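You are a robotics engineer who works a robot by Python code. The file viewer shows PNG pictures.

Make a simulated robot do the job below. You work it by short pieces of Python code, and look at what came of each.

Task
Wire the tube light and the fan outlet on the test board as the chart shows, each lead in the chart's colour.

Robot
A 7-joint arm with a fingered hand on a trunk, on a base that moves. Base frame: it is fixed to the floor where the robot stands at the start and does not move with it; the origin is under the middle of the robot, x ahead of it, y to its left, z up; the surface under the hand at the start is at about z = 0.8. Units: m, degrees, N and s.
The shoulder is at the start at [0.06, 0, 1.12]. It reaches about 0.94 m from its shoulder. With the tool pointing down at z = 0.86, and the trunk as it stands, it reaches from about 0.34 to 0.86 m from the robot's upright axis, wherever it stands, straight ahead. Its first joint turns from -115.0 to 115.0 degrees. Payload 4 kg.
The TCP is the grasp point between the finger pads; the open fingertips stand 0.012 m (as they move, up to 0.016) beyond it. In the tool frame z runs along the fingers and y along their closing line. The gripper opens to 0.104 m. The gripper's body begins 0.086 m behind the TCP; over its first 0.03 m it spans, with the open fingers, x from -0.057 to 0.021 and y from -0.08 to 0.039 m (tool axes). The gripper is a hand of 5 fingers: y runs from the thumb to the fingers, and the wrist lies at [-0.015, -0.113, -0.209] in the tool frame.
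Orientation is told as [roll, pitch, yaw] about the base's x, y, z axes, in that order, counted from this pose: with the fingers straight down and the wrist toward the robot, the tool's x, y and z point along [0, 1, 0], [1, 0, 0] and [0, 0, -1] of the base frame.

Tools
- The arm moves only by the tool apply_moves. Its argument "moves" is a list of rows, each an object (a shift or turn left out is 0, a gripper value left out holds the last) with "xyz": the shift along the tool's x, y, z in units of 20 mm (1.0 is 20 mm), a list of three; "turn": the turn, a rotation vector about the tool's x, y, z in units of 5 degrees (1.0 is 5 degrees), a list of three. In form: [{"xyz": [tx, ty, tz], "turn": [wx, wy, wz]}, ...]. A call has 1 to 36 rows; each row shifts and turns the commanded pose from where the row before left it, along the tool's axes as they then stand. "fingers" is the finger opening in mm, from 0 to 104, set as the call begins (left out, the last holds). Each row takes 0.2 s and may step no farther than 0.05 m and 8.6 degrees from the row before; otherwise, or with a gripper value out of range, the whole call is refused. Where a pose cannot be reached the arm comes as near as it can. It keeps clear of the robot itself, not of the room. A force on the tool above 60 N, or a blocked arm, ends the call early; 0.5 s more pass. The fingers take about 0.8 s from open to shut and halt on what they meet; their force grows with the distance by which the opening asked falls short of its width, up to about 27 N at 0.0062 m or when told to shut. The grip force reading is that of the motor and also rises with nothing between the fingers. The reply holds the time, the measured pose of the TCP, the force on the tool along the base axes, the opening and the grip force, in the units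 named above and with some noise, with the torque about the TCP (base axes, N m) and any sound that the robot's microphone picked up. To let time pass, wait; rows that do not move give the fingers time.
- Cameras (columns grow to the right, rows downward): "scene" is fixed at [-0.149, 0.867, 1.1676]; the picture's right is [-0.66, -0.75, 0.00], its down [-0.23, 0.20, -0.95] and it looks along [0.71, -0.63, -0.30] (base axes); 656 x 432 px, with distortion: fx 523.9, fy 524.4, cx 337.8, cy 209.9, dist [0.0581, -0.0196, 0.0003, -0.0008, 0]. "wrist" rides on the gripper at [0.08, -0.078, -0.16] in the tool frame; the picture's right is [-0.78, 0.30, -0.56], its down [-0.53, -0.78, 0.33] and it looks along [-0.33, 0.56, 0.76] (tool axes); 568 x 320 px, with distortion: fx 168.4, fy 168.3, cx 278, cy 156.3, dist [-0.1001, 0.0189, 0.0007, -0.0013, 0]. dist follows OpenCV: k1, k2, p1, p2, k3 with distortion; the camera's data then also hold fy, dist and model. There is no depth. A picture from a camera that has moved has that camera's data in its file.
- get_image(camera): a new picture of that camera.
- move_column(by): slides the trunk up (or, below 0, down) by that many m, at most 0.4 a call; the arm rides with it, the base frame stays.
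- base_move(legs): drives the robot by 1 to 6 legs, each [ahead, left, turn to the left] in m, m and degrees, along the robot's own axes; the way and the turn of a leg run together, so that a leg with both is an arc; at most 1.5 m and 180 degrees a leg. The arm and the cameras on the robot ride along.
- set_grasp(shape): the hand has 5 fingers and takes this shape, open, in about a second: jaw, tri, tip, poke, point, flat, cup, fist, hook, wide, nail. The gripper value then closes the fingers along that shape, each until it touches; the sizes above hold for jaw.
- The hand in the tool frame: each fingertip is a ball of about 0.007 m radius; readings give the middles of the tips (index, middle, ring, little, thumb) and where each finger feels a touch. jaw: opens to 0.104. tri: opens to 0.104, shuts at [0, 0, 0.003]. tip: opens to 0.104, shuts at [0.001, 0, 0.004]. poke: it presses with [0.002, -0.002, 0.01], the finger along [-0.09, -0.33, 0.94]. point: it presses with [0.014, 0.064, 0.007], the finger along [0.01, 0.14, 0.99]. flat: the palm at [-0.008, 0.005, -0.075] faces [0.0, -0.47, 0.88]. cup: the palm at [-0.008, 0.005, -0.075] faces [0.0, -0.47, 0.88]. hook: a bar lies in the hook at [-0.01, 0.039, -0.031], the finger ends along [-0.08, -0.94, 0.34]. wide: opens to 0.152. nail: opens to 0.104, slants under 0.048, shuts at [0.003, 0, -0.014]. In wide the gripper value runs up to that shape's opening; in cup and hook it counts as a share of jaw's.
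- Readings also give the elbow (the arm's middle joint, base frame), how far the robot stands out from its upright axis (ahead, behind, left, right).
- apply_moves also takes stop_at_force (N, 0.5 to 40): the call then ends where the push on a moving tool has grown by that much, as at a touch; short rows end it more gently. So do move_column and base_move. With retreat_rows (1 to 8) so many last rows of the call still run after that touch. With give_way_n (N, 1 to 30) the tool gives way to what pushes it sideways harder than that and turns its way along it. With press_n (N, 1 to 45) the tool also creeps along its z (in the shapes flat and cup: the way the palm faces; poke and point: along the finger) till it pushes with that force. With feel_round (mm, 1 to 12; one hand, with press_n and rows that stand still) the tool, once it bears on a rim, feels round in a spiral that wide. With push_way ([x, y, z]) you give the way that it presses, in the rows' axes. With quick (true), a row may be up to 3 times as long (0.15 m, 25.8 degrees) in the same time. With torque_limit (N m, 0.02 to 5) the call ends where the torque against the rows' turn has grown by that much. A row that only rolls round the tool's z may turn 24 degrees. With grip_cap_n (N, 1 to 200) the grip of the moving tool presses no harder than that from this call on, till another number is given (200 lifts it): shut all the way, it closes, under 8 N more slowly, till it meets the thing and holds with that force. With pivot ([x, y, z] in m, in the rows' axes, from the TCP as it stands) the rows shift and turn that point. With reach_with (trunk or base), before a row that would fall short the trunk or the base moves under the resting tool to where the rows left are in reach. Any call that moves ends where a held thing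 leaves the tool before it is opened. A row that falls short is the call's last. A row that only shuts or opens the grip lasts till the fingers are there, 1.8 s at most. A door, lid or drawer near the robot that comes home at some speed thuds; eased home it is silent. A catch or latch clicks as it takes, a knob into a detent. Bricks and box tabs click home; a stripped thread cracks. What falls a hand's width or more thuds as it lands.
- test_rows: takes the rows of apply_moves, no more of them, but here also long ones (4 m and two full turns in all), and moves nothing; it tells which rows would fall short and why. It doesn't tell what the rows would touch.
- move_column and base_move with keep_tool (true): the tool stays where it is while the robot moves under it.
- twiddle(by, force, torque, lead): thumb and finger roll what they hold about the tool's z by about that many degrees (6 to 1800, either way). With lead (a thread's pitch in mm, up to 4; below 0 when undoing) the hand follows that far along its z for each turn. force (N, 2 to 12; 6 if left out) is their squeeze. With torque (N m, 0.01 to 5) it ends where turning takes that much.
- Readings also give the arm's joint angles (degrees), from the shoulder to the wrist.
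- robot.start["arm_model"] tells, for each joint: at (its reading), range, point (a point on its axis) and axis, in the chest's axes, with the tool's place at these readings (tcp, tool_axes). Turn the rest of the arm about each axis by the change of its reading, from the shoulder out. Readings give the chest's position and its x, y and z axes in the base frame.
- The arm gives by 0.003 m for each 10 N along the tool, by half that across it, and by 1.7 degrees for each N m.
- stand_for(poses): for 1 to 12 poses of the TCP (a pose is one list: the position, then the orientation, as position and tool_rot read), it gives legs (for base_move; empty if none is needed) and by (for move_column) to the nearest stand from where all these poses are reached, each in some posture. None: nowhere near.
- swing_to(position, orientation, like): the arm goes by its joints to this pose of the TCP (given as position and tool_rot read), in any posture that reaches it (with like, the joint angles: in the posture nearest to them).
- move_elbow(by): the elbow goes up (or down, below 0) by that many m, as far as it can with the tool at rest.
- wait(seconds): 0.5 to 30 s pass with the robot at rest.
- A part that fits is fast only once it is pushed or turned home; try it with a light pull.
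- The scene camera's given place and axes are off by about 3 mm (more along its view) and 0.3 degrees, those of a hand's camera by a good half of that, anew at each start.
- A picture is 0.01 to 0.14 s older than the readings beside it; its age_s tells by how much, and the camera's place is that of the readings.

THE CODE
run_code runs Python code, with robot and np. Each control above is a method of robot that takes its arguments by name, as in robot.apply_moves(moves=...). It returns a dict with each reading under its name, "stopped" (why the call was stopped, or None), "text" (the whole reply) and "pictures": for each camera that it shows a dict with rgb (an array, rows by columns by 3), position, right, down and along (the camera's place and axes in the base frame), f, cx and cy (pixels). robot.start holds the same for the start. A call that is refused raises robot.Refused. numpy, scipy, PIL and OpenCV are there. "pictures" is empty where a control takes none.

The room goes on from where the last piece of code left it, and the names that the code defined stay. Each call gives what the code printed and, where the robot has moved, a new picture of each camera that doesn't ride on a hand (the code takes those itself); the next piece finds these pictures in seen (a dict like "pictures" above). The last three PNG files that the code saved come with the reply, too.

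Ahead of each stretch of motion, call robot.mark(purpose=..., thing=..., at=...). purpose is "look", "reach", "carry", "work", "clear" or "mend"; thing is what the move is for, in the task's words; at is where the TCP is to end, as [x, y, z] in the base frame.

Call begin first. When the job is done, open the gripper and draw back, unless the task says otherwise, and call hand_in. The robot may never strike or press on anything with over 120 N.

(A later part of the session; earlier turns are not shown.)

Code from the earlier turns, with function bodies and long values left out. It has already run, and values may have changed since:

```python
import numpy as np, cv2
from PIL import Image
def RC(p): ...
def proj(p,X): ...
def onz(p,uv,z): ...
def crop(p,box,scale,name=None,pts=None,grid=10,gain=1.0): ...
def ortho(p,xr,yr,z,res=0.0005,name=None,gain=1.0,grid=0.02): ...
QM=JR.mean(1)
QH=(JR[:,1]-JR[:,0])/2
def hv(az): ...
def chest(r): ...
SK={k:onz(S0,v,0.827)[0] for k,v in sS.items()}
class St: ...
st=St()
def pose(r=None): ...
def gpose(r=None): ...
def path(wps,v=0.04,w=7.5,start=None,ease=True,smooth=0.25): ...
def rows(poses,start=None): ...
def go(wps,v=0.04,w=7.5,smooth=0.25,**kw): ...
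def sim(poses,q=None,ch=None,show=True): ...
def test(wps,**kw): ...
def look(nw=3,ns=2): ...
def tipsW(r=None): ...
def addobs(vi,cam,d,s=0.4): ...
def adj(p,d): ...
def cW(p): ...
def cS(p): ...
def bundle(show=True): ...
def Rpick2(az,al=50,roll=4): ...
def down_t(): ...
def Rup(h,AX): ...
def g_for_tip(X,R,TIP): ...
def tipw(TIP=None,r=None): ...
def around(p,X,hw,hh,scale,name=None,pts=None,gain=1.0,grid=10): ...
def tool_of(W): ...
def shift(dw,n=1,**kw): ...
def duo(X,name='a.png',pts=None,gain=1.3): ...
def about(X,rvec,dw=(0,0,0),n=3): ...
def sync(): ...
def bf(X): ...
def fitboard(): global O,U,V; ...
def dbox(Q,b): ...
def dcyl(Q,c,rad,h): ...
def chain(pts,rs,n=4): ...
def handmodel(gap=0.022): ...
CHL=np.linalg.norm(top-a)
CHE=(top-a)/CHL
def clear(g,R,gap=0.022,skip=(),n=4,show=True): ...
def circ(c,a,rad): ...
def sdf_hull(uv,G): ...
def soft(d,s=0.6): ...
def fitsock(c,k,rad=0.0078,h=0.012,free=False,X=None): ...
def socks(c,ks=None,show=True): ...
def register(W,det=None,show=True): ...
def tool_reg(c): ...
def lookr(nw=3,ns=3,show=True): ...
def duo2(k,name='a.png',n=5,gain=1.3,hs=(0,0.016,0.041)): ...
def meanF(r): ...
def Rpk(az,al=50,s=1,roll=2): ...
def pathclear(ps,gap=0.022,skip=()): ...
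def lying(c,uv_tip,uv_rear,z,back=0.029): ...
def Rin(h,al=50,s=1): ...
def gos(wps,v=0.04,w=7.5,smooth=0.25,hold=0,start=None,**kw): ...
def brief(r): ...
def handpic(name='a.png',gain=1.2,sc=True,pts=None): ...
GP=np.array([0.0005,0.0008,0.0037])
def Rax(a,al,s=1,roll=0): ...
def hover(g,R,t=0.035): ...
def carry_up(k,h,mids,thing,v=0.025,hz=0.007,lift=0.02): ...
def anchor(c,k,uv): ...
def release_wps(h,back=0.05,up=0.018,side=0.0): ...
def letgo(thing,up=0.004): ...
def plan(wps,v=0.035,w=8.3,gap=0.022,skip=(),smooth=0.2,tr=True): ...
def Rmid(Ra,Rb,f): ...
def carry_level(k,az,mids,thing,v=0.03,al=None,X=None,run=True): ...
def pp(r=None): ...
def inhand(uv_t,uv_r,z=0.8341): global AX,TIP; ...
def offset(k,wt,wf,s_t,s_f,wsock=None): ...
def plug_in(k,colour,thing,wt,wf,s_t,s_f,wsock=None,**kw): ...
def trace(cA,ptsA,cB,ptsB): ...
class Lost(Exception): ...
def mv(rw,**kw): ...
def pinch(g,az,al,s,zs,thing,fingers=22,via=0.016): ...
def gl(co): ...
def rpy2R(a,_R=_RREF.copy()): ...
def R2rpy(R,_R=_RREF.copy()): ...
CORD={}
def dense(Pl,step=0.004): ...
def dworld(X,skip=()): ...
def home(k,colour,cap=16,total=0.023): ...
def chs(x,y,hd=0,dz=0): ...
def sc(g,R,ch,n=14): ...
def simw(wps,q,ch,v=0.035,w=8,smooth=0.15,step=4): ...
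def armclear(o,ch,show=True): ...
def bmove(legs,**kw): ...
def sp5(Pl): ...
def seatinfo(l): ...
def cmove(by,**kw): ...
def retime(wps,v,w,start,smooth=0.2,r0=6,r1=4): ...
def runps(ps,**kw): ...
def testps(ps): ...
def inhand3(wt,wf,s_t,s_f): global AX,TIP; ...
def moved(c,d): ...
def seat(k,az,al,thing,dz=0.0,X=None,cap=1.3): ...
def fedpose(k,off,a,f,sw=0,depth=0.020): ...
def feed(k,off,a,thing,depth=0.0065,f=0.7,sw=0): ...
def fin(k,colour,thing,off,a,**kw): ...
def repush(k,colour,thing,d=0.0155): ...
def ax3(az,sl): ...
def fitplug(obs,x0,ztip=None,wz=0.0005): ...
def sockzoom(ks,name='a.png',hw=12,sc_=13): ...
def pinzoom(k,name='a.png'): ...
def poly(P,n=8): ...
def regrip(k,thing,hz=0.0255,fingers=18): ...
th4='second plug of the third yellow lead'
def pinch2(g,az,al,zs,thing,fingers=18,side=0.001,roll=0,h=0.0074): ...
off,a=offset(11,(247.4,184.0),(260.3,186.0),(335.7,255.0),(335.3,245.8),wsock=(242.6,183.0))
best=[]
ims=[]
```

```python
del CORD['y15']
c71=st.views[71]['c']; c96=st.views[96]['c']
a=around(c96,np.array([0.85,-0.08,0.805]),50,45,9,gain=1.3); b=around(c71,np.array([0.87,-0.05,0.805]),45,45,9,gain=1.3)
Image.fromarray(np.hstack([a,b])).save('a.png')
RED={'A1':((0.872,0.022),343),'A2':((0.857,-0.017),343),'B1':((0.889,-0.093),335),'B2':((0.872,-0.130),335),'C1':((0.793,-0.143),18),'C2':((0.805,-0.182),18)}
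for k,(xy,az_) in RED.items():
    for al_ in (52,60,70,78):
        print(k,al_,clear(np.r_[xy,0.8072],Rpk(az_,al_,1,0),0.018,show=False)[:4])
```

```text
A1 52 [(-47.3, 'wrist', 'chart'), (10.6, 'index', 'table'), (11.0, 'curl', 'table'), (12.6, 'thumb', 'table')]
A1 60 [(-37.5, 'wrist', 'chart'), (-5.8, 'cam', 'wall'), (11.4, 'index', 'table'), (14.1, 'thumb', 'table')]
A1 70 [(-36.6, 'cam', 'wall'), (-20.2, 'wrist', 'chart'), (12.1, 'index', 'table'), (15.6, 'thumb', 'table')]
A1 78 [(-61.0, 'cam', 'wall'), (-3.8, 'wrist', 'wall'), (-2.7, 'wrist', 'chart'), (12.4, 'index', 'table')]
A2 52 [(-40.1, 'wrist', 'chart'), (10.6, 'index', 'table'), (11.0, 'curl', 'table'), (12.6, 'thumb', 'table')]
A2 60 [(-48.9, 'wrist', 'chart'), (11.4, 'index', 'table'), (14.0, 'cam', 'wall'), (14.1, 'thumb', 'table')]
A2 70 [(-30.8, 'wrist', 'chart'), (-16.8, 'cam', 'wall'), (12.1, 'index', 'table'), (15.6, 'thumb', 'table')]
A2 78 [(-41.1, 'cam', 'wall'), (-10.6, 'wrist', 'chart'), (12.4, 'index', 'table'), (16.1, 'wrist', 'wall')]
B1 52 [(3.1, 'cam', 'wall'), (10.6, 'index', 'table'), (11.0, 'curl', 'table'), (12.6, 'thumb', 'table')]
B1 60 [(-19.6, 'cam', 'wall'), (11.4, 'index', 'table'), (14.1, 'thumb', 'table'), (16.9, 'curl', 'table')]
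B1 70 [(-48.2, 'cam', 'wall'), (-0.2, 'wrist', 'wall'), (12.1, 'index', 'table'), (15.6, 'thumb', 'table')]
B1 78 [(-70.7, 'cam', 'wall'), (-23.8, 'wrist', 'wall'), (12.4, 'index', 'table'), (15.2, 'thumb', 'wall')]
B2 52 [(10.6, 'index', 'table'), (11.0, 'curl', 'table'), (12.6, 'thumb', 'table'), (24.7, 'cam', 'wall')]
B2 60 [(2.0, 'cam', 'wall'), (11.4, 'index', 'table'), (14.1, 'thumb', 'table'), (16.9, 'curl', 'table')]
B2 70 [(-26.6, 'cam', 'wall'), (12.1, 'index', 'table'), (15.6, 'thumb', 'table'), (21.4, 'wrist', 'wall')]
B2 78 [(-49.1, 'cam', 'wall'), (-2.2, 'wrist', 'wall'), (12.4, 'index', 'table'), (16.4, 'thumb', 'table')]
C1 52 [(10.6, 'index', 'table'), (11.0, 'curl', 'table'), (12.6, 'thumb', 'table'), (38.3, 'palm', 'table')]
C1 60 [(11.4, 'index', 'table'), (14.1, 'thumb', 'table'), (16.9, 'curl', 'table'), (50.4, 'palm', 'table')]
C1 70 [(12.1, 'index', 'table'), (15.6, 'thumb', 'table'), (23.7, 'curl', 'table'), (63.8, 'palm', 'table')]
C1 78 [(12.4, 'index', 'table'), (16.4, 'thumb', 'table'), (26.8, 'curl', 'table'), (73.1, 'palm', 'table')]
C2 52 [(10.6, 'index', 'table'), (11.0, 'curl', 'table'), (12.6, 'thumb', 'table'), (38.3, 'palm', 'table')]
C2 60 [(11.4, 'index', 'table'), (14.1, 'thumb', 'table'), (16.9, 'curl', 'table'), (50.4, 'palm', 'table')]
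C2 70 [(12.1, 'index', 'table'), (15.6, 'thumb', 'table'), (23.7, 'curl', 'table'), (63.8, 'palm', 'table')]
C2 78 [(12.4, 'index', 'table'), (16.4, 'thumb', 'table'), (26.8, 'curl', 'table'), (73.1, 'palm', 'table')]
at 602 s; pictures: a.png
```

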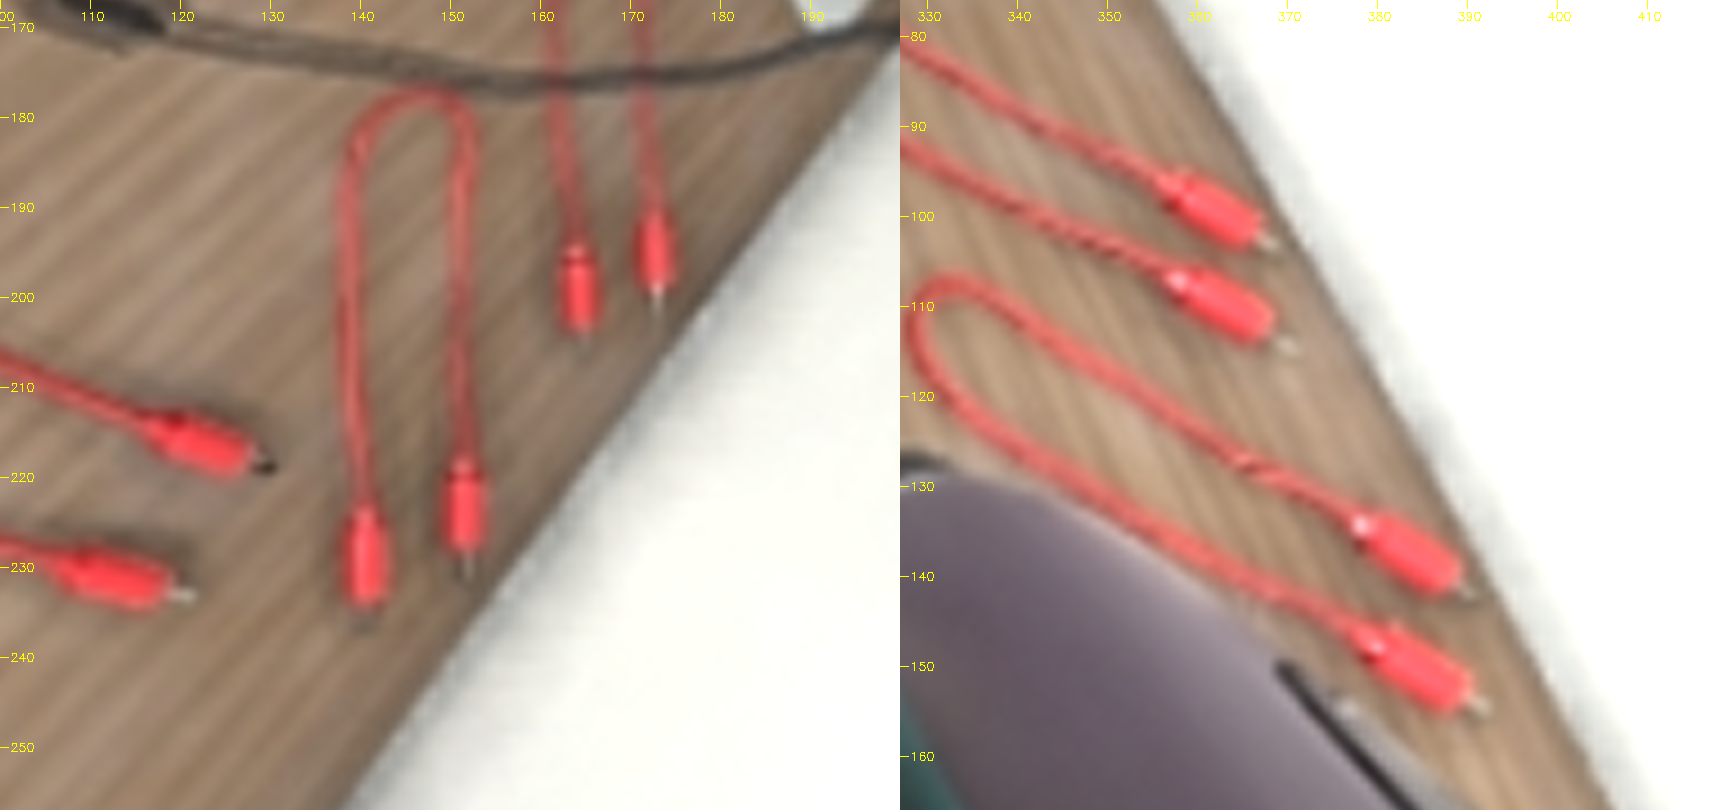

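```python
AX0=np.array([0.80,-0.05,0.60]); AX0/=np.linalg.norm(AX0)
for h in range(180,331,15):
    print(20,h,clear(SK[20]+[0,0,0.012],Rup(h,AX0),0.012,skip=('s20',),show=False)[:3])
q0=np.array(st.r['joint angles'],float)
print(QM-QH,QM+QH)
def seq(wps,ch,q,v=0.035,w=8,show=True):
    out=[]; 
    for a,b in zip(wps[:-1],wps[1:]):
        ps=path([b[1:]],v=v,w=w,start=a[1:]); o=sim(ps,q,ch,show=False); q=o[-1,:7]; out.append(o)
        if show: print('%-10s'%b[0],np.round(o[-1]).astype(int).tolist(),'err %.0f'%o[:,7].max(),'margin %.0f'%(QH-np.abs(o[:,:7]-QM)).min(),armclear(o[-1:],ch,show=False)[:2])
    return q
for by,dz in ((0.05,0.08),(0.0,0.1)):
    ch=chs(0,by,0,dz); print('base',by,dz)
    rel=np.array([0,by-0.368,dz-0.165])
    W=[('now',st.g+rel,st.R),('up',np.array([0.45,by-0.02,0.98]),Rpk(140,80)),('black',np.array([0.592,-0.18,0.807]),Rpk(90,55,1,0)),('mid',np.array([0.58,-0.12,0.88]),Rpk(170,90)),('20',SK[20]+[0,0,0.012],Rup(245,AX0)),
       ('mid',np.array([0.68,-0.12,0.9]),Rpk(310,80)),('C',np.array([0.793,-0.143,0.807]),Rpk(18,55,1,0))]
    seq(W,ch,q0)
    W=W[:5]+[('mid',np.array([0.62,-0.15,0.92]),Rpk(160,80)),('mid',np.array([0.7,-0.15,0.9]),Rpk(80,70)),('C',np.array([0.793,-0.143,0.807]),Rpk(18,55,1,0))]
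    seq(W,ch,q0)
```

```text
20 180 [(-16.0, 'thumb', 'k14'), (-9.9, 'palm', 'k14'), (5.9, 'curl', 'cord1819')]
20 195 [(-10.3, 'palm', 'k14'), (-4.0, 'thumb', 'k14'), (13.1, 'curl', 'cord1819')]
20 210 [(-10.8, 'palm', 'k14'), (-3.3, 'index', 'k14'), (3.3, 'curl', 'k14')]
20 225 [(-7.7, 'index', 'k14'), (-7.6, 'palm', 'k14'), (2.4, 'curl', 'k14')]
20 240 [(6.1, 'index', 'k14'), (7.3, 'curl', 'k14'), (12.8, 'palm', 'k14')]
20 255 [(18.1, 'curl', 'k14'), (23.2, 'index', 'k14'), (24.1, 'index', 'board')]
20 270 [(24.1, 'index', 'board'), (25.6, 'thumb', 'board'), (27.7, 'curl', 'k14')]
20 285 [(24.1, 'index', 'board'), (25.6, 'thumb', 'board'), (27.0, 'tips', 'tube')]
20 300 [(24.1, 'index', 'board'), (24.2, 'tips', 'tube'), (25.6, 'thumb', 'board')]
20 315 [(22.2, 'thumb', 'tube'), (22.3, 'tips', 'tube'), (24.1, 'index', 'board')]
20 330 [(15.2, 'thumb', 'tube'), (21.6, 'tips', 'tube'), (24.1, 'index', 'board')]
[-112.  -18. -147.    2. -164. -115. -172.] [112. 155. 147. 152. 164. 115. 172.]
base 0.05 0.08
up         [17, 35, -5, 113, -120, -46, 65, 0] err 0 margin 26 (250, 'cord1819')
black      [36, 82, -10, 62, -100, -57, 96, 0] err 0 margin 41 (128, 'table')
mid        [15, 71, -25, 63, -120, -75, 42, 0] err 0 margin 40 (226, 'k14')
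20         [24, 94, -5, 32, -134, -106, -28, 0] err 0 margin 9 (129, 'table')
mid        [-9, 96, -81, 29, -130, -92, -54, 0] err 0 margin 4 (132, 'chart')
C          [-7, 93, -45, 53, -95, -5, -156, 0] err 0 margin 16 (54, 'cord1819')
up         [17, 35, -5, 113, -120, -46, 65, 0] err 0 margin 26 (250, 'cord1819')
black      [36, 82, -10, 62, -100, -57, 96, 0] err 0 margin 41 (128, 'table')
mid        [15, 71, -25, 63, -120, -75, 42, 0] err 0 margin 40 (226, 'k14')
20         [24, 94, -5, 32, -134, -106, -28, 0] err 0 margin 9 (129, 'table')
mid        [20, 79, -29, 39, -119, -89, 68, 0] err 0 margin 10 (266, 'cord1819')
mid        [11, 72, -31, 64, -90, -45, 115, 0] err 0 margin 28 (221, 'k14')
C          [-4, 90, -35, 53, -19, 1, 118, 0] err 0 margin 51 (58, 'cord1819')
base 0.0 0.1
up         [17, 38, -4, 113, -118, -44, 61, 0] err 0 margin 26 (259, 'k6')
black      [33, 81, -6, 68, -96, -52, 90, 0] err 0 margin 41 (128, 'table')
mid        [12, 70, -21, 69, -119, -69, 42, 0] err 0 margin 45 (226, 'k14')
20         [18, 93, -8, 38, -129, -101, -30, 0] err 0 margin 14 (129, 'table')
mid        [-13, 97, -79, 29, -130, -93, -49, 0] err 0 margin 10 (132, 'chart')
C          [-16, 100, -57, 53, -97, -9, -137, 0] err 0 margin 26 (47, 'cord1819')
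up         [17, 38, -4, 113, -118, -44, 61, 0] err 0 margin 26 (259, 'k6')
black      [33, 81, -6, 68, -96, -52, 90, 0] err 0 margin 41 (128, 'table')
mid        [12, 70, -21, 69, -119, -69, 42, 0] err 0 margin 45 (226, 'k14')
20         [18, 93, -8, 38, -129, -101, -30, 0] err 0 margin 14 (129, 'table')
mid        [13, 77, -31, 48, -115, -84, 66, 0] err 0 margin 15 (269, 'wall')
mid        [6, 72, -30, 69, -84, -42, 111, 0] err 0 margin 33 (221, 'k14')
C          [-11, 94, -41, 53, -6, 2, 115, 0] err 0 margin 51 (58, 'cord1819')
at 602 s; pictures: none, as the robot has not moved
```

```python
for bx,by,dz in ((0,0.0,0.16),(0,0.1,0.16),(0,0.2,0.16)):
    ch=chs(bx,by,0,dz); print('base',bx,by,dz)
    W=[('C',np.array([0.793,-0.143,0.807]),Rpk(18,55,1,0)),('lift',np.array([0.72,-0.17,1.1]),Rpk(50,55)),('high',np.array([0.6,-0.1,1.33]),Rpk(90,55)),('high2',np.array([0.48,0.42,1.33]),Rpk(170,55)),('land',np.array([0.44,0.45,1.05]),Rpk(200,55)),
       ('7',SK[7]+[0,0,0.012],Rup(165,AX0)),('1',SK[1]+[0,0,0.012],Rup(160,AX0)),('X2',np.array([0.33,0.52,0.807]),Rpk(130,70)),('9',SK[9]+[0,0,0.012],Rup(195,AX0)),('2',SK[2]+[0,0,0.012],Rup(180,AX0)),('4',SK[4]+[0,0,0.012],Rup(180,AX0)),('3',SK[3]+[0,0,0.012],Rup(200,AX0))]
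    seq(W,ch,np.array([-11,94,-41,53,-6,2,115.]))
    for nm,g_,R_ in W[5:]:
        _,_,P_,_=None,None,None,None
        w_=g_+R_@(np.array([-0.015,-0.113,-0.209])-GP); print(nm,np.round(w_,2),end=' ')
    print()
```

```text
base 0 0.0 0.16
lift       [51, 61, 47, 81, -75, 13, 83, 0] err 0 margin 46 (342, 'wall')
high       [73, 64, 97, 79, -42, 59, 19, 0] err 0 margin 39 (404, 'wall')
high2      [-4, 68, 88, 45, -29, 83, -13, 0] err 0 margin 32 (236, 'wall')
land       [-21, 91, 75, 31, -31, 89, -50, 0] err 0 margin 26 (199, 'chart')
7          [-88, 89, -22, 106, 40, -56, -34, 0] err 0 margin 24 (123, 'fuse')
1          [-88, 84, -11, 103, 55, -57, -50, 0] err 0 margin 23 (155, 'table')
X2         [-40, 84, 23, 81, 12, -21, -11, 0] err 0 margin 27 (134, 's1')
9          [-32, 91, -17, 115, -31, -94, -61, 0] err 0 margin 21 (71, 'k5')
2          [-43, 91, 17, 115, 6, -90, -79, 0] err 0 margin 23 (159, 'table')
4          [-16, 98, -3, 125, -27, -103, -81, 0] err 0 margin 10 (149, 'k5')
3          [-21, 92, -1, 121, -39, -89, -86, 0] err 0 margin 15 (126, 'k5')
7 [0.2  0.25 0.97] 1 [0.14 0.3  0.97] X2 [0.3  0.38 1.01] 9 [0.28 0.03 0.97] 2 [0.14 0.2  0.97] 4 [0.17 0.02 0.97] 3 [0.21 0.05 0.97] 
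base 0 0.1 0.16
lift       [62, 73, 62, 69, -63, 24, 51, 0] err 0 margin 37 (342, 'wall')
high       [73, 67, 95, 65, -38, 68, 6, 0] err 0 margin 38 (404, 'wall')
high2      [13, 65, 89, 60, -23, 83, -17, 0] err 0 margin 32 (236, 'wall')
land       [-2, 88, 73, 55, -30, 84, -50, 0] err 0 margin 31 (199, 'chart')
7          [-60, 89, -7, 116, 23, -83, -45, 0] err 0 margin 30 (123, 'fuse')
1          [-66, 87, 3, 115, 38, -82, -50, 0] err 0 margin 33 (155, 'table')
X2         [-24, 84, 27, 97, 0, -30, -13, 0] err 0 margin 36 (134, 's1')
9          [-7, 90, -18, 114, -54, -92, -72, 0] err 0 margin 23 (71, 'k5')
2          [-6, 103, 19, 123, -26, -93, -104, 0] err 0 margin 22 (159, 'table')
4          [21, 96, -8, 123, -60, -89, -95, 0] err 0 margin 22 (151, 'k5')
3          [12, 93, -3, 121, -66, -78, -96, 0] err 0 margin 28 (126, 'k5')
7 [0.2  0.25 0.97] 1 [0.14 0.3  0.97] X2 [0.3  0.38 1.01] 9 [0.28 0.03 0.97] 2 [0.14 0.2  0.97] 4 [0.17 0.02 0.97] 3 [0.21 0.05 0.97] 
base 0 0.2 0.16
lift       [61, 79, 63, 50, -42, 33, 22, 0] err 0 margin 12 (342, 'wall')
high       [68, 66, 84, 43, -27, 79, -10, 0] err 0 margin 36 (404, 'wall')
high2      [27, 60, 85, 67, -14, 86, -25, 0] err 0 margin 29 (236, 'wall')
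land       [12, 83, 68, 68, -27, 83, -56, 0] err 0 margin 30 (199, 'chart')
7          [-18, 93, 2, 122, -9, -98, -71, 0] err 0 margin 17 (123, 'fuse')
1          [-18, 100, 15, 123, -2, -106, -81, 0] err 0 margin 9 (155, 'table')
X2         [8, 96, 41, 108, 3, -33, -51, 0] err 0 margin 12 (134, 's1')
9          [41, 84, 2, 108, -94, -60, -76, 0] err 0 margin 32 (71, 'k5')
2          [44, 107, 12, 126, -58, -67, -123, 0] err 0 margin 26 (159, 'table')
4          [53, 88, -5, 116, -88, -67, -89, 0] err 0 margin 26 (157, 'k5')
3          [42, 88, -2, 116, -94, -61, -90, 0] err 0 margin 36 (126, 'k5')
7 [0.2  0.25 0.97] 1 [0.14 0.3  0.97] X2 [0.3  0.38 1.01] 9 [0.28 0.03 0.97] 2 [0.14 0.2  0.97] 4 [0.17 0.02 0.97] 3 [0.21 0.05 0.97]
at 602 s; pictures: none, as the robot has not moved
```

```python
g0=st.g+[0,0,0.004]; Rt=Rpk(115,65,1,0)
wps=[(g0+hv(150)*0.02+[0,0,0.016],st.R),(np.array([0.405,0.355,0.915]),st.R),(np.array([0.42,0.33,1.0]),Rmid(st.R,Rt,0.45)),(np.array([0.53,0.235,1.02]),Rt)]
ps=retime(wps,0.03,8,(g0,st.R),smooth=0.1,r0=3,r1=2); o=sim(ps); pathclear(ps[2:],0.02,skip=('p11',)); armclear(o,chest(st.r))
if testps(ps):
    robot.mark(purpose='clear',thing=th4,at=[0.53,0.235,1.02])
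    mv(shift([0,0,0.005],1),fingers=18); st.g=g0
    runps(ps); lookr(3,3)
    crop(st.s,(220,150,560,330),4.5,'a.png',grid=20,gain=1.1); crop(st.c,(0,0,568,320),2.5,'b.png',grid=50,gain=1.1)
```

```text
sim n 17 end [  32.   55.   -2.   89. -119.  -54.   85.    0.] min [  16.   44.   -3.   89. -119.  -92.  -78.    0.] max [ 42.  89.  15. 138. -30. -31.  85.   0.]
path clearance [(32.6, 'tips', 'choke', 0), (56.3, 'tips', 'switch', 1), (72.2, 'tips', 'y812', 11)]
arm clearance [(96, 'fuse', 0), (108, 'fuse', 1), (111, 's2', 0)] elbow end [0.302 0.213 1.489]
every row is in reach
t 603.0 G [0.4541 0.3268 0.8434] F [-1.2 -0.2 -0.3] grip 0.0 d 33.0  q [15, 89, -3, 116, -30, -88, -69]   
t 606.9 G [0.5304 0.234  1.0186] F [-0.3 -0.5  0.1] grip 0.1 d 33.0  q [29, 54, -6, 89, -117, -56, 84]   
register: few sockets [20]
reg n 1 rot [-0.08  0.    0.04] mm [-0.1  0.3 -0.2] med res 0.05
view 169 G(reg) [0.5307 0.2349 1.0177] [25.   0.7 25.2] reading-reg [-0.3 -0.8  1. ]
at 607 s; pictures: scene, a.png, b.png
```

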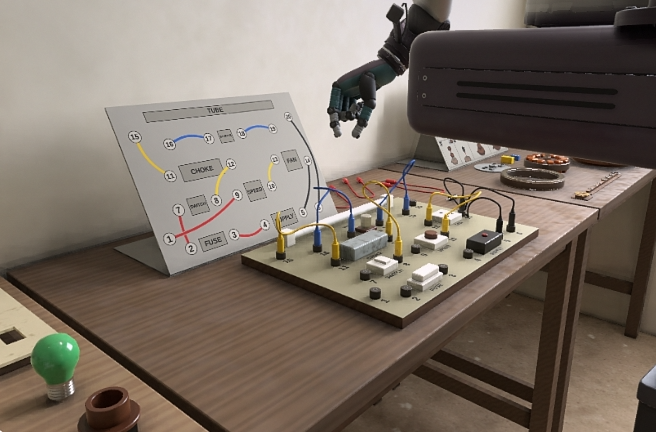

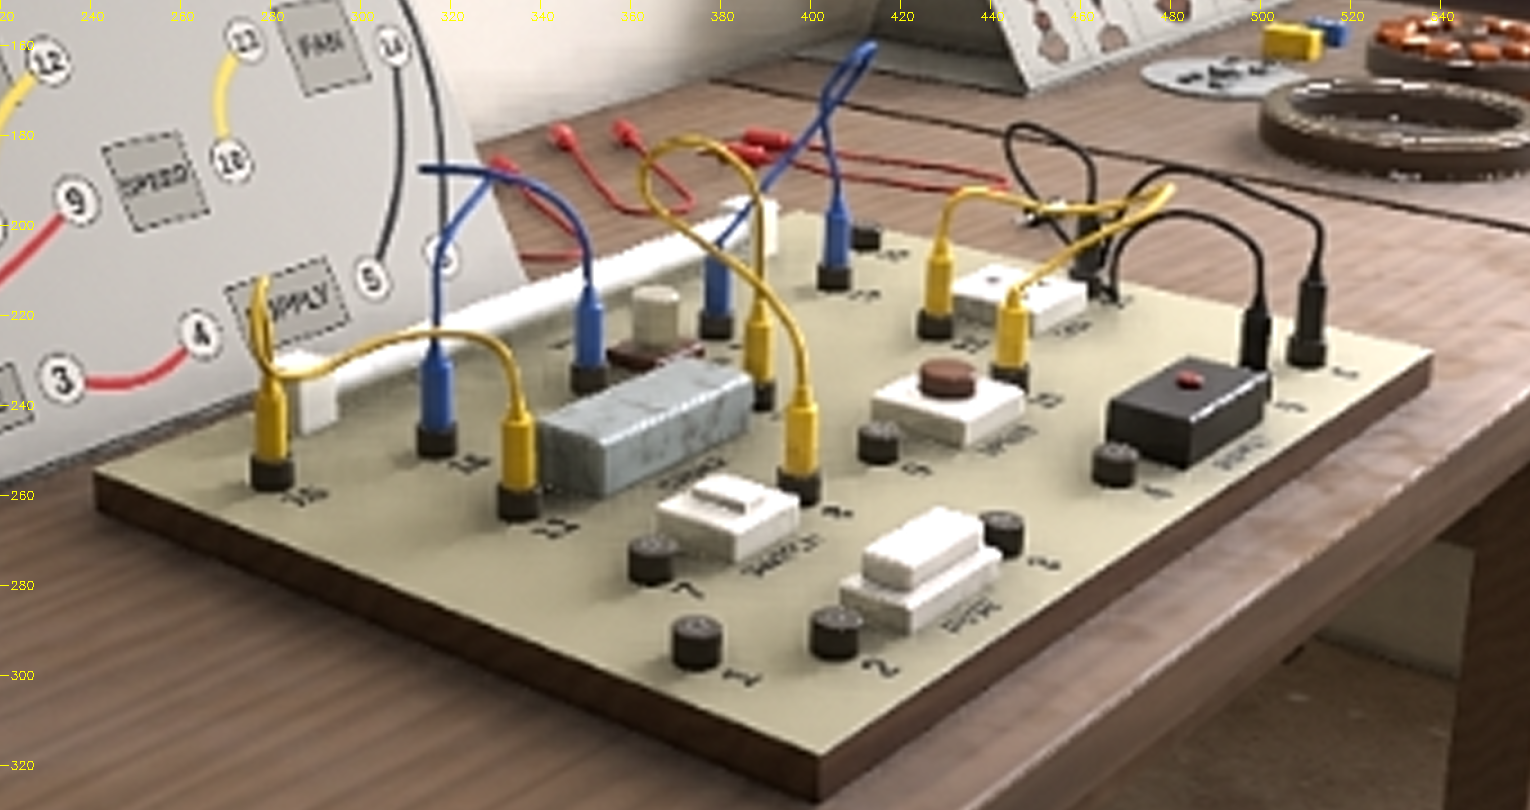

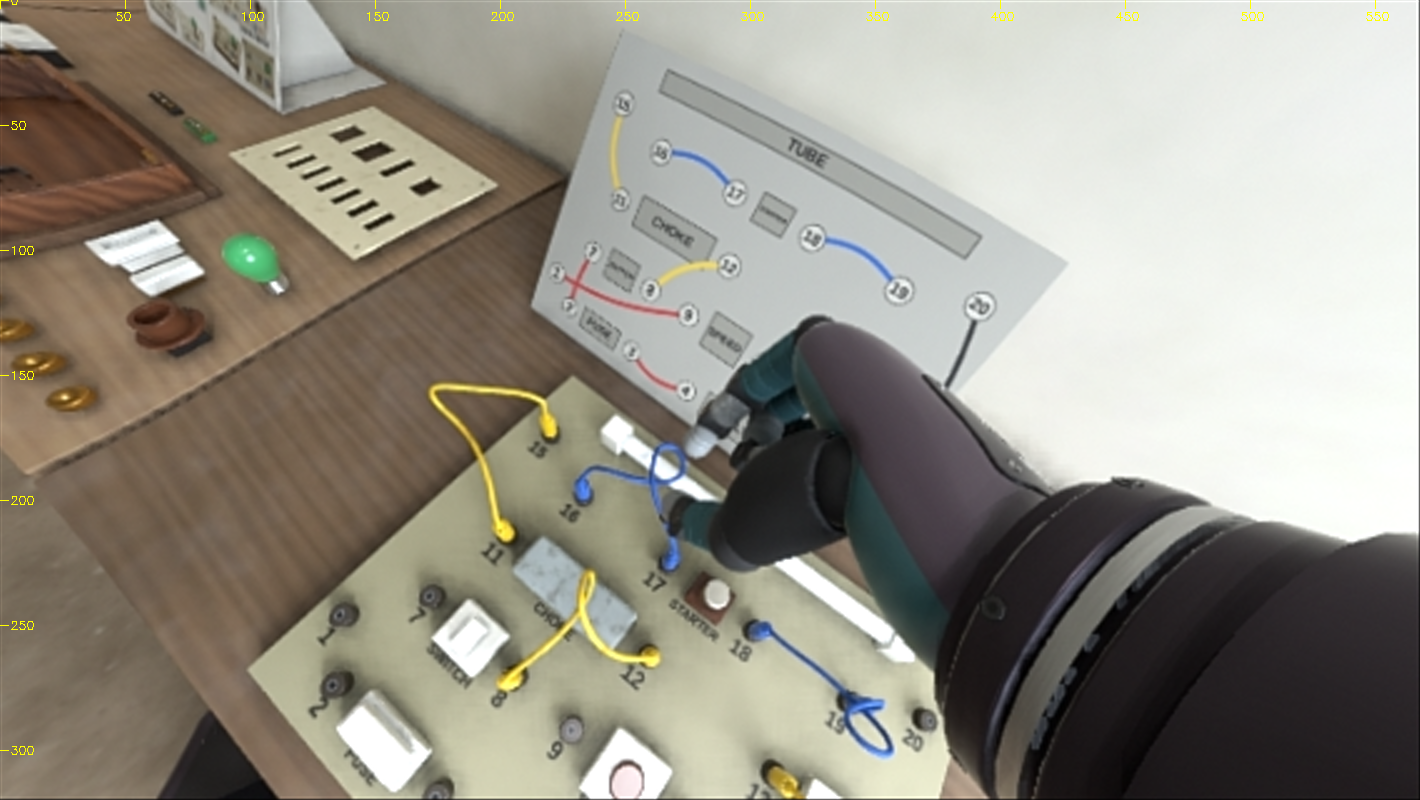

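```python
T1=trace(st.c,[(216,159),(200,157),(176,154),(173,158),(183,172),(193,187),(197,201)],st.s,[(279,232),(277,215),(277,212),(276,222),(280,233),(288,233),(305,226),(322,223),(332,228),(334,238)]); print(np.round(T1,3))
T2=trace(st.c,[(220,258),(232,245),(237,232),(234,229),(232,243),(238,257),(248,263)],st.s,[(398,235),(395,220),(385,210),(370,200),(363,190),(366,183),(374,181),(385,186),(388,195),(388,215)]); print(np.round(T2,3))
th5='second plug of the second black lead'
robot.mark(purpose='reach',thing=th5,at=[0.592,-0.18,0.81])
bmove([[0.0,-0.36,0]]); lookr(4,2)
crop(st.c,(150,80,450,320),4,'b.png',grid=20,gain=1.1); ortho(st.c,(0.40,0.95),(-0.34,0.16),0.803,res=0.0007,name='a.png',gain=1.2,grid=0.04)
```

```text
[[0.54  0.385 0.883 0.   ]
 [0.515 0.401 0.897 0.   ]
 [0.483 0.422 0.917 0.   ]
 [0.475 0.426 0.906 0.   ]
 [0.474 0.4   0.887 0.   ]
 [0.471 0.36  0.889 0.   ]
 [0.461 0.336 0.883 0.   ]]
[[0.436 0.229 0.935 0.   ]
 [0.458 0.233 0.904 0.   ]
 [0.475 0.24  0.92  0.   ]
 [0.474 0.246 0.926 0.001]
 [0.46  0.235 0.905 0.   ]
 [0.454 0.213 0.932 0.   ]
 [0.458 0.196 0.876 0.   ]]
t 609.6 G [ 0.5299 -0.1194  1.0185] F [ 0.7 -0.1 -0.5] grip 0.0 d 33.0  q [29, 54, -6, 89, -117, -56, 84]   
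[0.0007, 0.0112, -0.0] [0.0017, 0.0101, 1.2829] None
reg n 4 rot [ 0.   -0.04 -0.03] mm [ 0.2 -0.1 -0.4] med res 0.05
view 170 G(reg) [ 0.5302 -0.1186  1.0165] [25.   0.6 25.2] reading-reg [-0.3 -0.7  2. ]
at 610 s; pictures: scene, b.png, a.png
```

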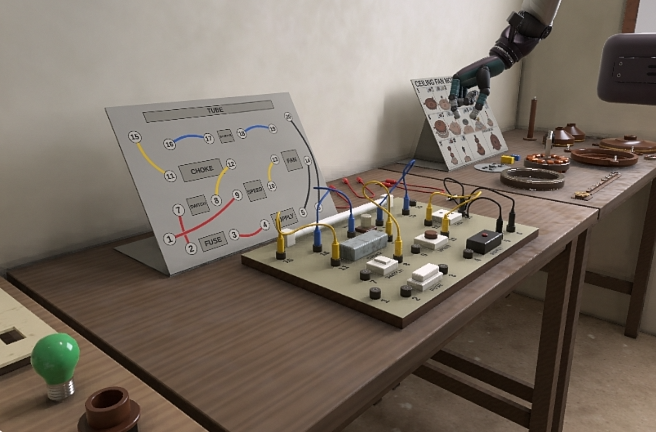

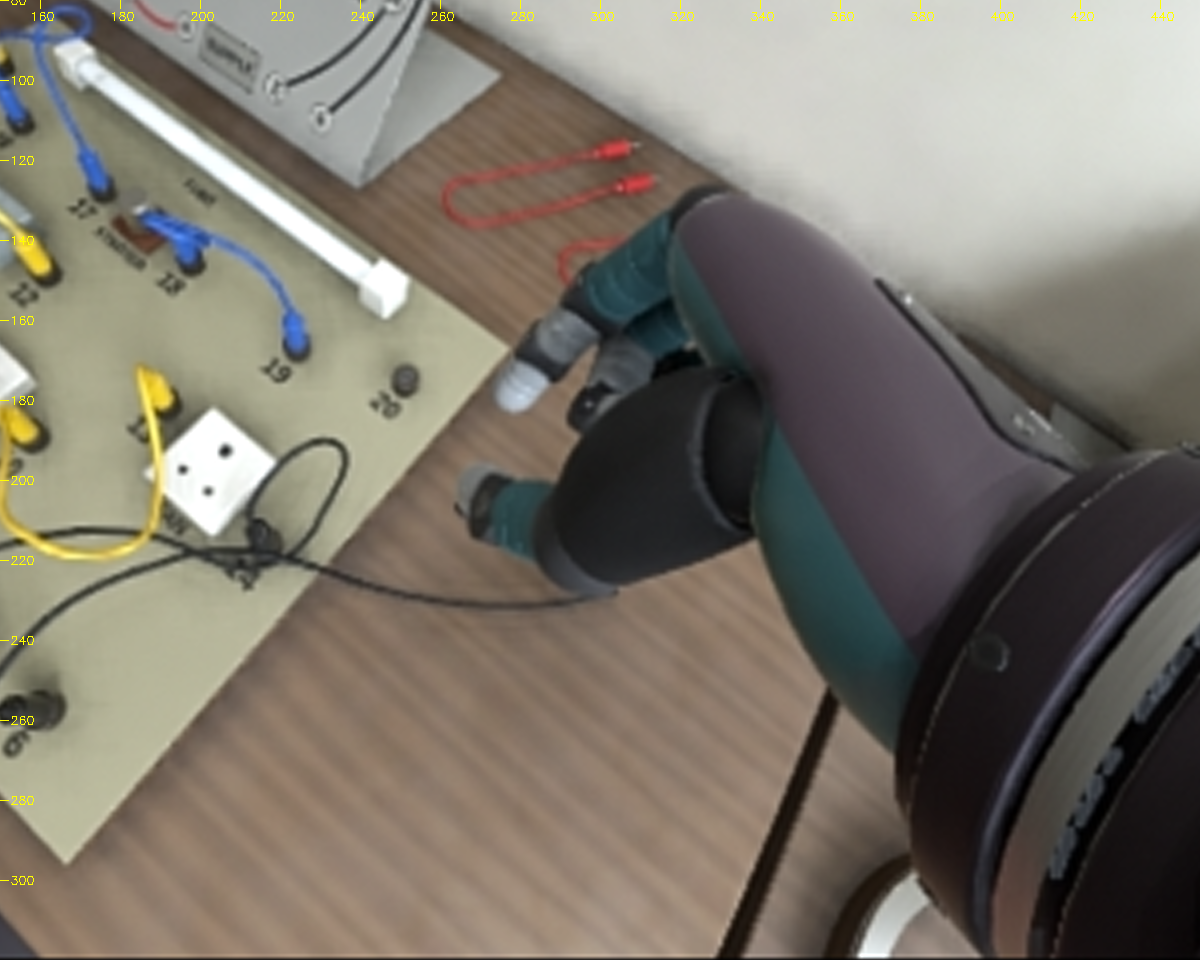

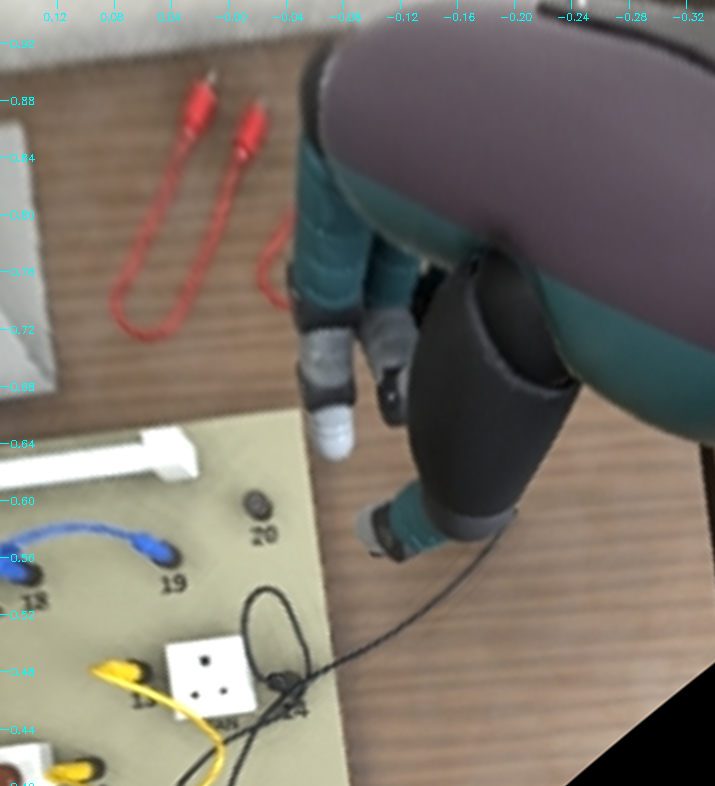

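```python
CORD['y1511']=poly([(0.5375,0.38,0.863),(0.54,0.385,0.883),(0.515,0.401,0.897),(0.483,0.422,0.917),(0.475,0.426,0.906),(0.474,0.4,0.887),(0.471,0.36,0.889),(0.461,0.336,0.883),(0.4533,0.3288,0.863)])
CORD['y812']=poly([(0.394,0.24,0.863),(0.40,0.24,0.88),(0.43,0.238,0.895),(0.458,0.238,0.904),(0.475,0.243,0.92),(0.468,0.235,0.933),(0.456,0.213,0.93),(0.462,0.192,0.90),(0.4725,0.18,0.863)])
g=np.array([0.5925,-0.182,0.8062]); az=90; Rh=Rpk(az,57,1,0); gh=hover(g+[0,0,0.002],Rh,0.035)
clear(st.g-[0,0,0.11],st.R,0.018)
cmove(-0.11)
ps=retime([(gh+[-0.01,0.005,0.03],Rmid(st.R,Rh,0.8)),(gh,Rh)],0.025,8,(st.g,st.R),smooth=0.1,r0=1,r1=2); o=sim(ps); pathclear(ps,0.018)
if testps(ps):
    runps(ps); lookr(4,3)
    a=around(st.c,g,45,32,12,gain=1.4); Image.fromarray(a).save('a.png')
```

```text
[(49.3, 'tips', 'k14'), (58.9, 'index', 'k14'), (71.0, 'thumb', 'k14'), (73.1, 'tips', 'k6')]
t 611.4 G [ 0.5309 -0.1188  0.9086] F [0.3 1.1 0.5] grip 0.0 d 33.0  q [29, 54, -6, 89, -117, -56, 84]   
[0.0019, 0.0115, 1.1713] None
sim n 7 end [  35.   68.   -7.   78. -101.  -52.   92.    0.] min [  30.   55.   -7.   78. -115.  -56.   85.    0.] max [  35.   68.   -6.   88. -101.  -52.   92.    0.]
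path clearance [(44.9, 'index', 'table', 6), (49.8, 'index', 'table', 5), (58.6, 'tips', 'k14', 0)]
every row is in reach
t 614.0 G [ 0.5798 -0.1871  0.8403] F [ 0.4  0.  -0.5] grip 0.0 d 33.0  q [36, 68, -5, 78, -102, -51, 92]   
register: few sockets [20]
reg n 1 rot [-0.01 -0.07 -0.01] mm [-0.4  0.1 -0.3] med res 0.06
view 171 G(reg) [ 0.5799 -0.1864  0.8398] [33.4  0.  -0. ] reading-reg [-0.1 -0.6  0.4]
at 614 s; pictures: scene, a.png
```

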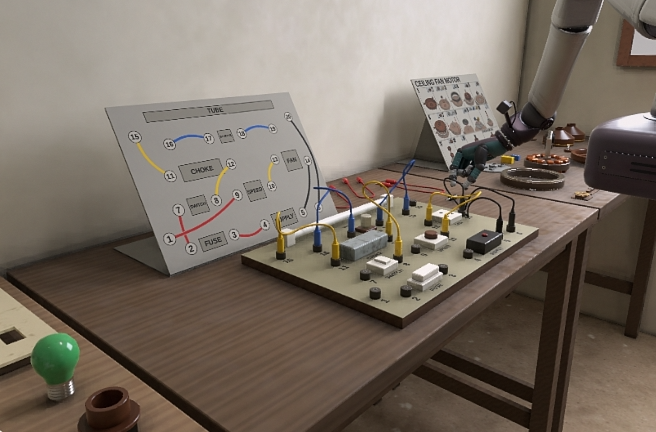

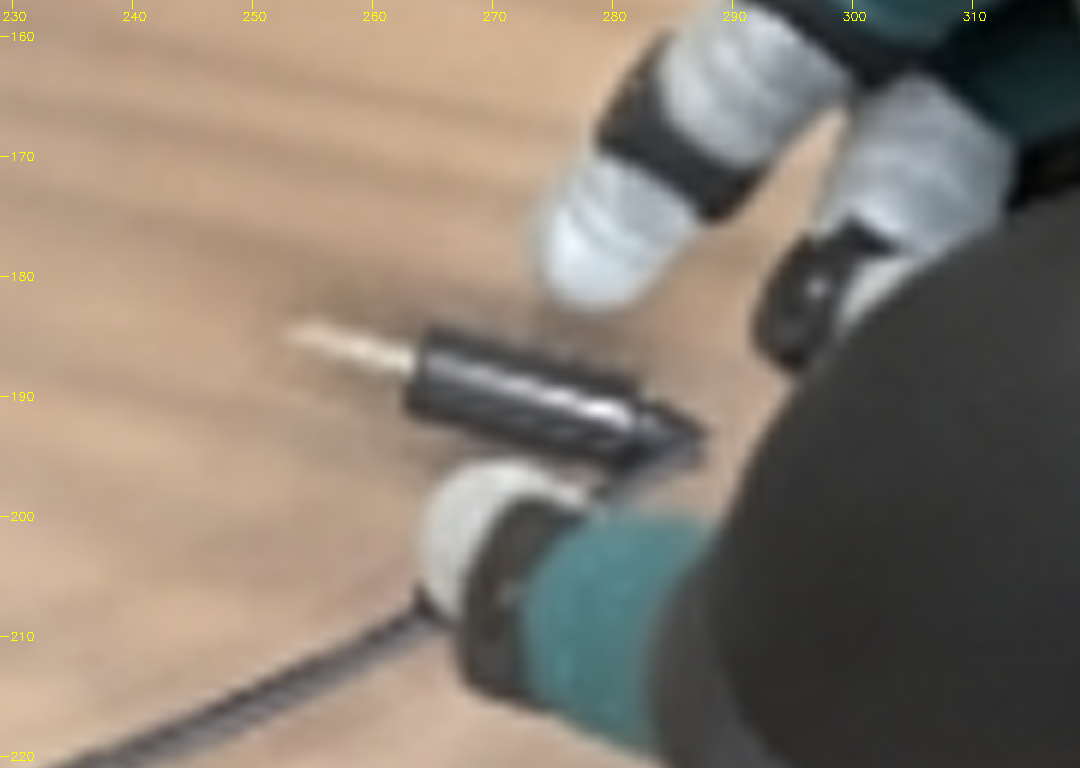

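```python
g,az=lying(st.c,(253,184.3),(281.7,192.2),0.8062,back=0.0305)
print(onz(st.c,[(253,184.3),(281.7,192.2)],0.8062))
c170=st.views[170]['c']
T=trace(st.c,[(280,197.5),(264,207),(250,214.5),(236,221)],c170,[(303,228),(290,231),(275,231),(260,229.5),(245,226.5),(230,222)]); print(np.round(T,4))
print(onz(st.c,[(287,193.5),(280,197.5),(264,207),(250,214.5),(236,221)],0.806))
c128=st.views[128]['c']; around(c128,g,30,20,16,'a.png',gain=1.2,pts=np.vstack([T[:,:3],g]))
```

```text
az 91.6 len 41.1 pinch [ 0.5916 -0.1833  0.8062]
[[ 0.5907 -0.1528  0.8062]
 [ 0.5918 -0.1939  0.8062]]
[[ 0.5828 -0.1941  0.8094  0.0003]
 [ 0.5609 -0.18    0.8204  0.0001]
 [ 0.5487 -0.1664  0.8149  0.0001]
 [ 0.5366 -0.1535  0.8142  0.0002]]
[[ 0.5923 -0.2012  0.806 ]
 [ 0.584  -0.1938  0.806 ]
 [ 0.5653 -0.178   0.806 ]
 [ 0.5508 -0.1646  0.806 ]
 [ 0.5379 -0.1513  0.806 ]]
at 614 s; pictures: a.png
```

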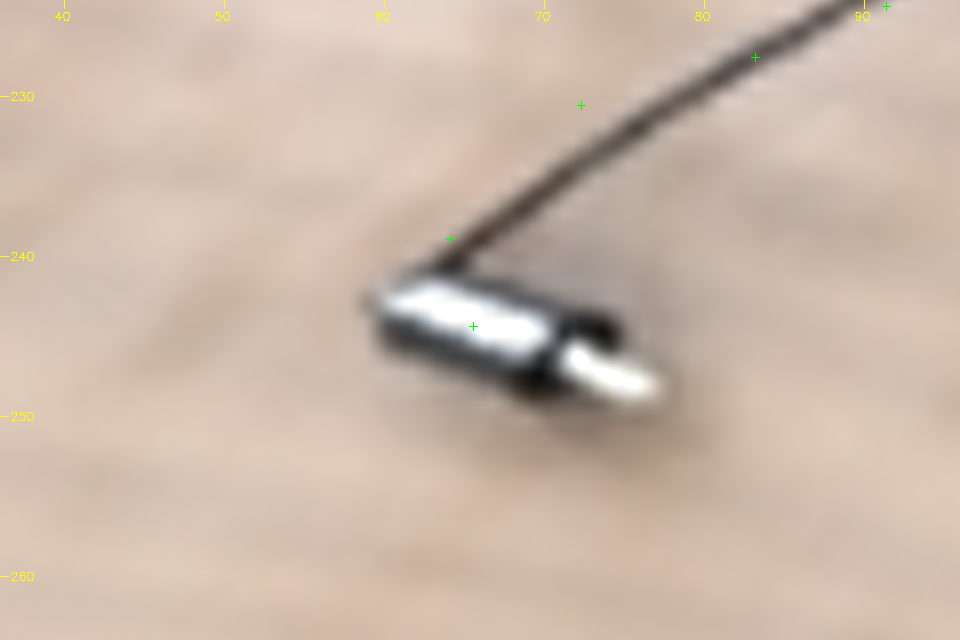

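```python
q0=np.array(st.r['joint angles'],float); gp=np.array([0.5916,-0.1833,0.807])
def cwpath(h,g0=gp):
    return [(g0+[0,0,0.03],Rpk(90,57,1,0)),(np.array([0.585,-0.16,0.87]),Rpk(30,57,1,0)),(np.array([0.58,-0.13,0.88]),Rpk(330,70,1,0)),(np.array([0.585,-0.07,0.885]),Rmid(Rpk(h+15,70,1,0),Rup(h,AX0),0.6)),(SK[20]+[0,0,0.05],Rup(h,AX0)),(SK[20]+[0,0,0.012],Rup(h,AX0))]
for bx,h in ((0,255),(0.1,280),(0.1,260)):
    ch=chs(bx,0.011,0,0.05); print('base',bx,h)
    q1=sim(path([(gp,Rpk(90,57,1,0))],start=(st.g+[bx,0,0],st.R)),q0,ch,show=False)[-1,:7]
    o=simw([(gp,Rpk(90,57,1,0))]+cwpath(h),q1,ch,v=0.025,w=7,step=4); armclear(o,ch)
ps=path([(gp,Rpk(90,57,1,0))]+cwpath(255),v=0.03,w=8,start=(st.g,st.R),smooth=0.1); print(len(ps))
print(robot.test_rows(moves=rows(ps[1::2]+[ps[-1]],start=(st.g,st.R)))['text'])
```

```text
base 0 255
[35, 72, -5, 74, -101, -51, 93, 0]
[36, 61, 2, 94, -71, -34, 78, 0]
[20, 56, -6, 108, -17, -32, 60, 0]
[-10, 56, -25, 108, 34, -17, 54, 0]
[-44, 87, -70, 96, 59, 35, 81, 0]
[-37, 90, -76, 78, 51, 68, 106, 0]
[-22, 85, -69, 61, 50, 91, 121, 0]
[-4, 80, -46, 47, 45, 104, 142, 0]
[14, 81, -13, 40, 38, 107, 154, 0]
[23, 92, 9, 31, 30, 108, 154, 0]
[23, 92, 9, 31, 30, 108, 154, 0]
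arm clearance [(87, 'cord1819', 17), (88, 'cord1819', 16), (90, 'cord1819', 18)] elbow end [ 0.382 -0.124  1.16 ]
base 0.1 280
[41, 66, -5, 92, -98, -52, 77, 0]
[43, 57, 0, 110, -66, -41, 63, 0]
[32, 52, -1, 124, -18, -44, 50, 0]
[10, 49, -5, 126, 33, -37, 44, 0]
[-8, 49, -12, 116, 102, -32, 8, 0]
[9, 51, 9, 99, 132, -58, -12, 0]
[31, 63, 37, 82, 138, -84, -15, 0]
[41, 80, 56, 66, 142, -103, -12, 0]
[40, 95, 60, 51, 148, -112, -21, 0]
[39, 96, 60, 50, 148, -112, -22, 0]
arm clearance [(88, 'cord1819', 16), (88, 'cord1819', 17), (91, 'cord1819', 15)] elbow end [ 0.428 -0.21   1.133]
base 0.1 260
[41, 66, -5, 92, -98, -52, 77, 0]
[43, 57, 0, 110, -66, -41, 63, 0]
[32, 52, -1, 124, -18, -44, 50, 0]
[10, 49, -5, 125, 33, -37, 43, 0]
[-8, 49, -12, 115, 103, -33, 8, 0]
[9, 50, 9, 100, 132, -57, -9, 0]
[32, 61, 36, 86, 138, -78, -7, 0]
[47, 77, 58, 75, 139, -94, 6, 0]
[55, 96, 75, 68, 140, -101, 5, 0]
[55, 105, 77, 63, 139, -102, -1, 0]
arm clearance [(88, 'cord1819', 16), (88, 'cord1819', 17), (91, 'cord1819', 15)] elbow end [ 0.353 -0.266  1.082]
33
every row is in reach
fingertips at the last pose, as now bent (base frame): [[0.576, -0.022, 0.841], [0.588, -0.061, 0.878], [0.592, -0.059, 0.896], [0.594, -0.059, 0.908], [0.608, -0.031, 0.841]]
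at 614 s; pictures: scene
```

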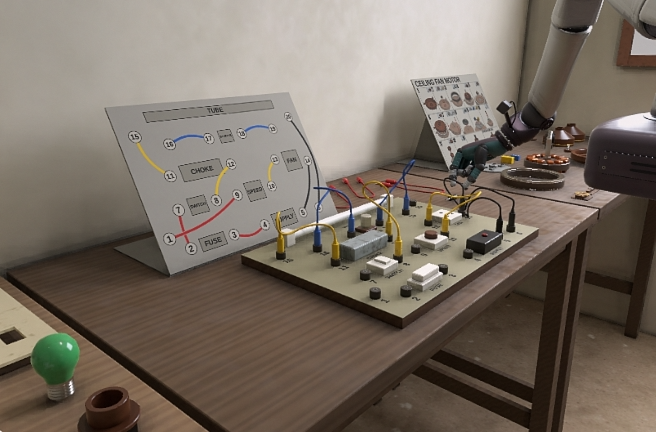

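```python
for bx,by,dz,h in ((0.1,0.011,0.05,255),(0.1,-0.08,0.05,255),(0.1,-0.08,0.05,270),(0.1,-0.15,0.05,270),(0.1,-0.08,-0.03,260),(0.06,-0.12,0.05,260)):
    ch=chs(bx,by,0,dz)
    q1=sim(path([(gp,Rpk(90,57,1,0))],start=(st.g+[bx,by-0.011,dz-0.05],st.R)),q0,ch,show=False)[-1,:7]
    W=cwpath(h); o=sim(path(W,v=0.025,w=7,start=(gp,Rpk(90,57,1,0)),smooth=0.15),q1,ch,show=False)
    print(bx,by,dz,h,np.round(o[-1]).astype(int).tolist(),'max step',np.round(np.abs(np.diff(o[:,:7],axis=0)).max()),'min|q6|',np.round(np.abs(o[:,5]).min()),'margin',np.round((QH-np.abs(o[:,:7]-QM)).min()))
    o2=sim(path([(np.array([0.6,-0.08,0.89]),Rup(h,AX0)),(np.array([0.68,-0.14,0.9]),Rpk(320,70,1,0)),(np.array([0.793,-0.143,0.807]),Rpk(18,55,1,0))],v=0.03,w=7,start=W[-1]),o[-1,:7],ch,show=False)
    print('    C',np.round(o2[-1]).astype(int).tolist(),'max step',np.round(np.abs(np.diff(o2[:,:7],axis=0)).max()),armclear(o2[-1:],ch,show=False))
```

```text
0.1 0.011 0.05 255 [59, 107, 80, 66, 137, -99, 4, 0] max step 20.0 min|q6| 28.0 margin 16.0
    C [31, 75, 28, 85, 42, -41, 1, 0] max step 9.0 (77, 'cord1819', 0)
0.1 -0.08 0.05 255 [55, 113, 85, 74, 132, -92, 14, 0] max step 14.0 min|q6| 40.0 margin 21.0
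    C [20, 75, 28, 86, 49, -48, 4, 0] max step 9.0 (77, 'cord1819', 0)
0.1 -0.08 0.05 270 [44, 106, 79, 64, 138, -101, 1, 0] max step 14.0 min|q6| 40.0 margin 14.0
    C [18, 74, 25, 86, 50, -46, 6, 0] max step 9.0 (77, 'cord1819', 0)
0.1 -0.15 0.05 270 [39, 110, 84, 66, 134, -97, 9, 0] max step 13.0 min|q6| 39.0 margin 18.0
    C [9, 74, 25, 85, 57, -50, 6, 0] max step 8.0 (77, 'cord1819', 0)
0.1 -0.08 -0.03 260 [53, 106, 90, 77, 137, -98, 19, 0] max step 23.0 min|q6| 25.0 margin 17.0
    C [21, 63, 30, 92, 58, -46, -2, 0] max step 9.0 (77, 'cord1819', 0)
0.06 -0.12 0.05 260 [42, 111, 88, 62, 133, -96, 11, 0] max step 15.0 min|q6| 36.0 margin 19.0
    C [11, 76, 25, 77, 59, -45, -1, 0] max step 8.0 (77, 'cord1819', 0)
at 614 s; pictures: none, as the robot has not moved
```

```python
robot.mark(purpose='reach',thing=th5,at=[0.592,-0.183,0.81])
bmove([[0.09,-0.08,0]],keep_tool=True); lookr(4,2)
a=around(st.c,g,45,32,12,gain=1.4); Image.fromarray(a).save('a.png'); print(proj(st.c,[[0.5907,-0.1528,0.8062],[0.5918,-0.1939,0.8062]]))
```

```text
t 616.9 G [ 0.5823 -0.1846  0.8402] F [0.2 1.  0.1] grip 0.0 d 33.0  q [40, 60, 2, 104, -90, -45, 69]   
[0.0883, -0.0684, 0.0] [0.0913, -0.0685, 1.1736] None
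register: few sockets [20]
reg n 1 rot [-0.05  0.03 -0.03] mm [0.2 0.5 0.1] med res 0.08
view 172 G(reg) [ 0.5807 -0.1834  0.8405] [33.2 -0.   0.1] reading-reg [ 1.6 -1.2 -0.3]
[[254.8521 185.5835]
 [283.6265 193.6215]]
at 617 s; pictures: scene, a.png
```

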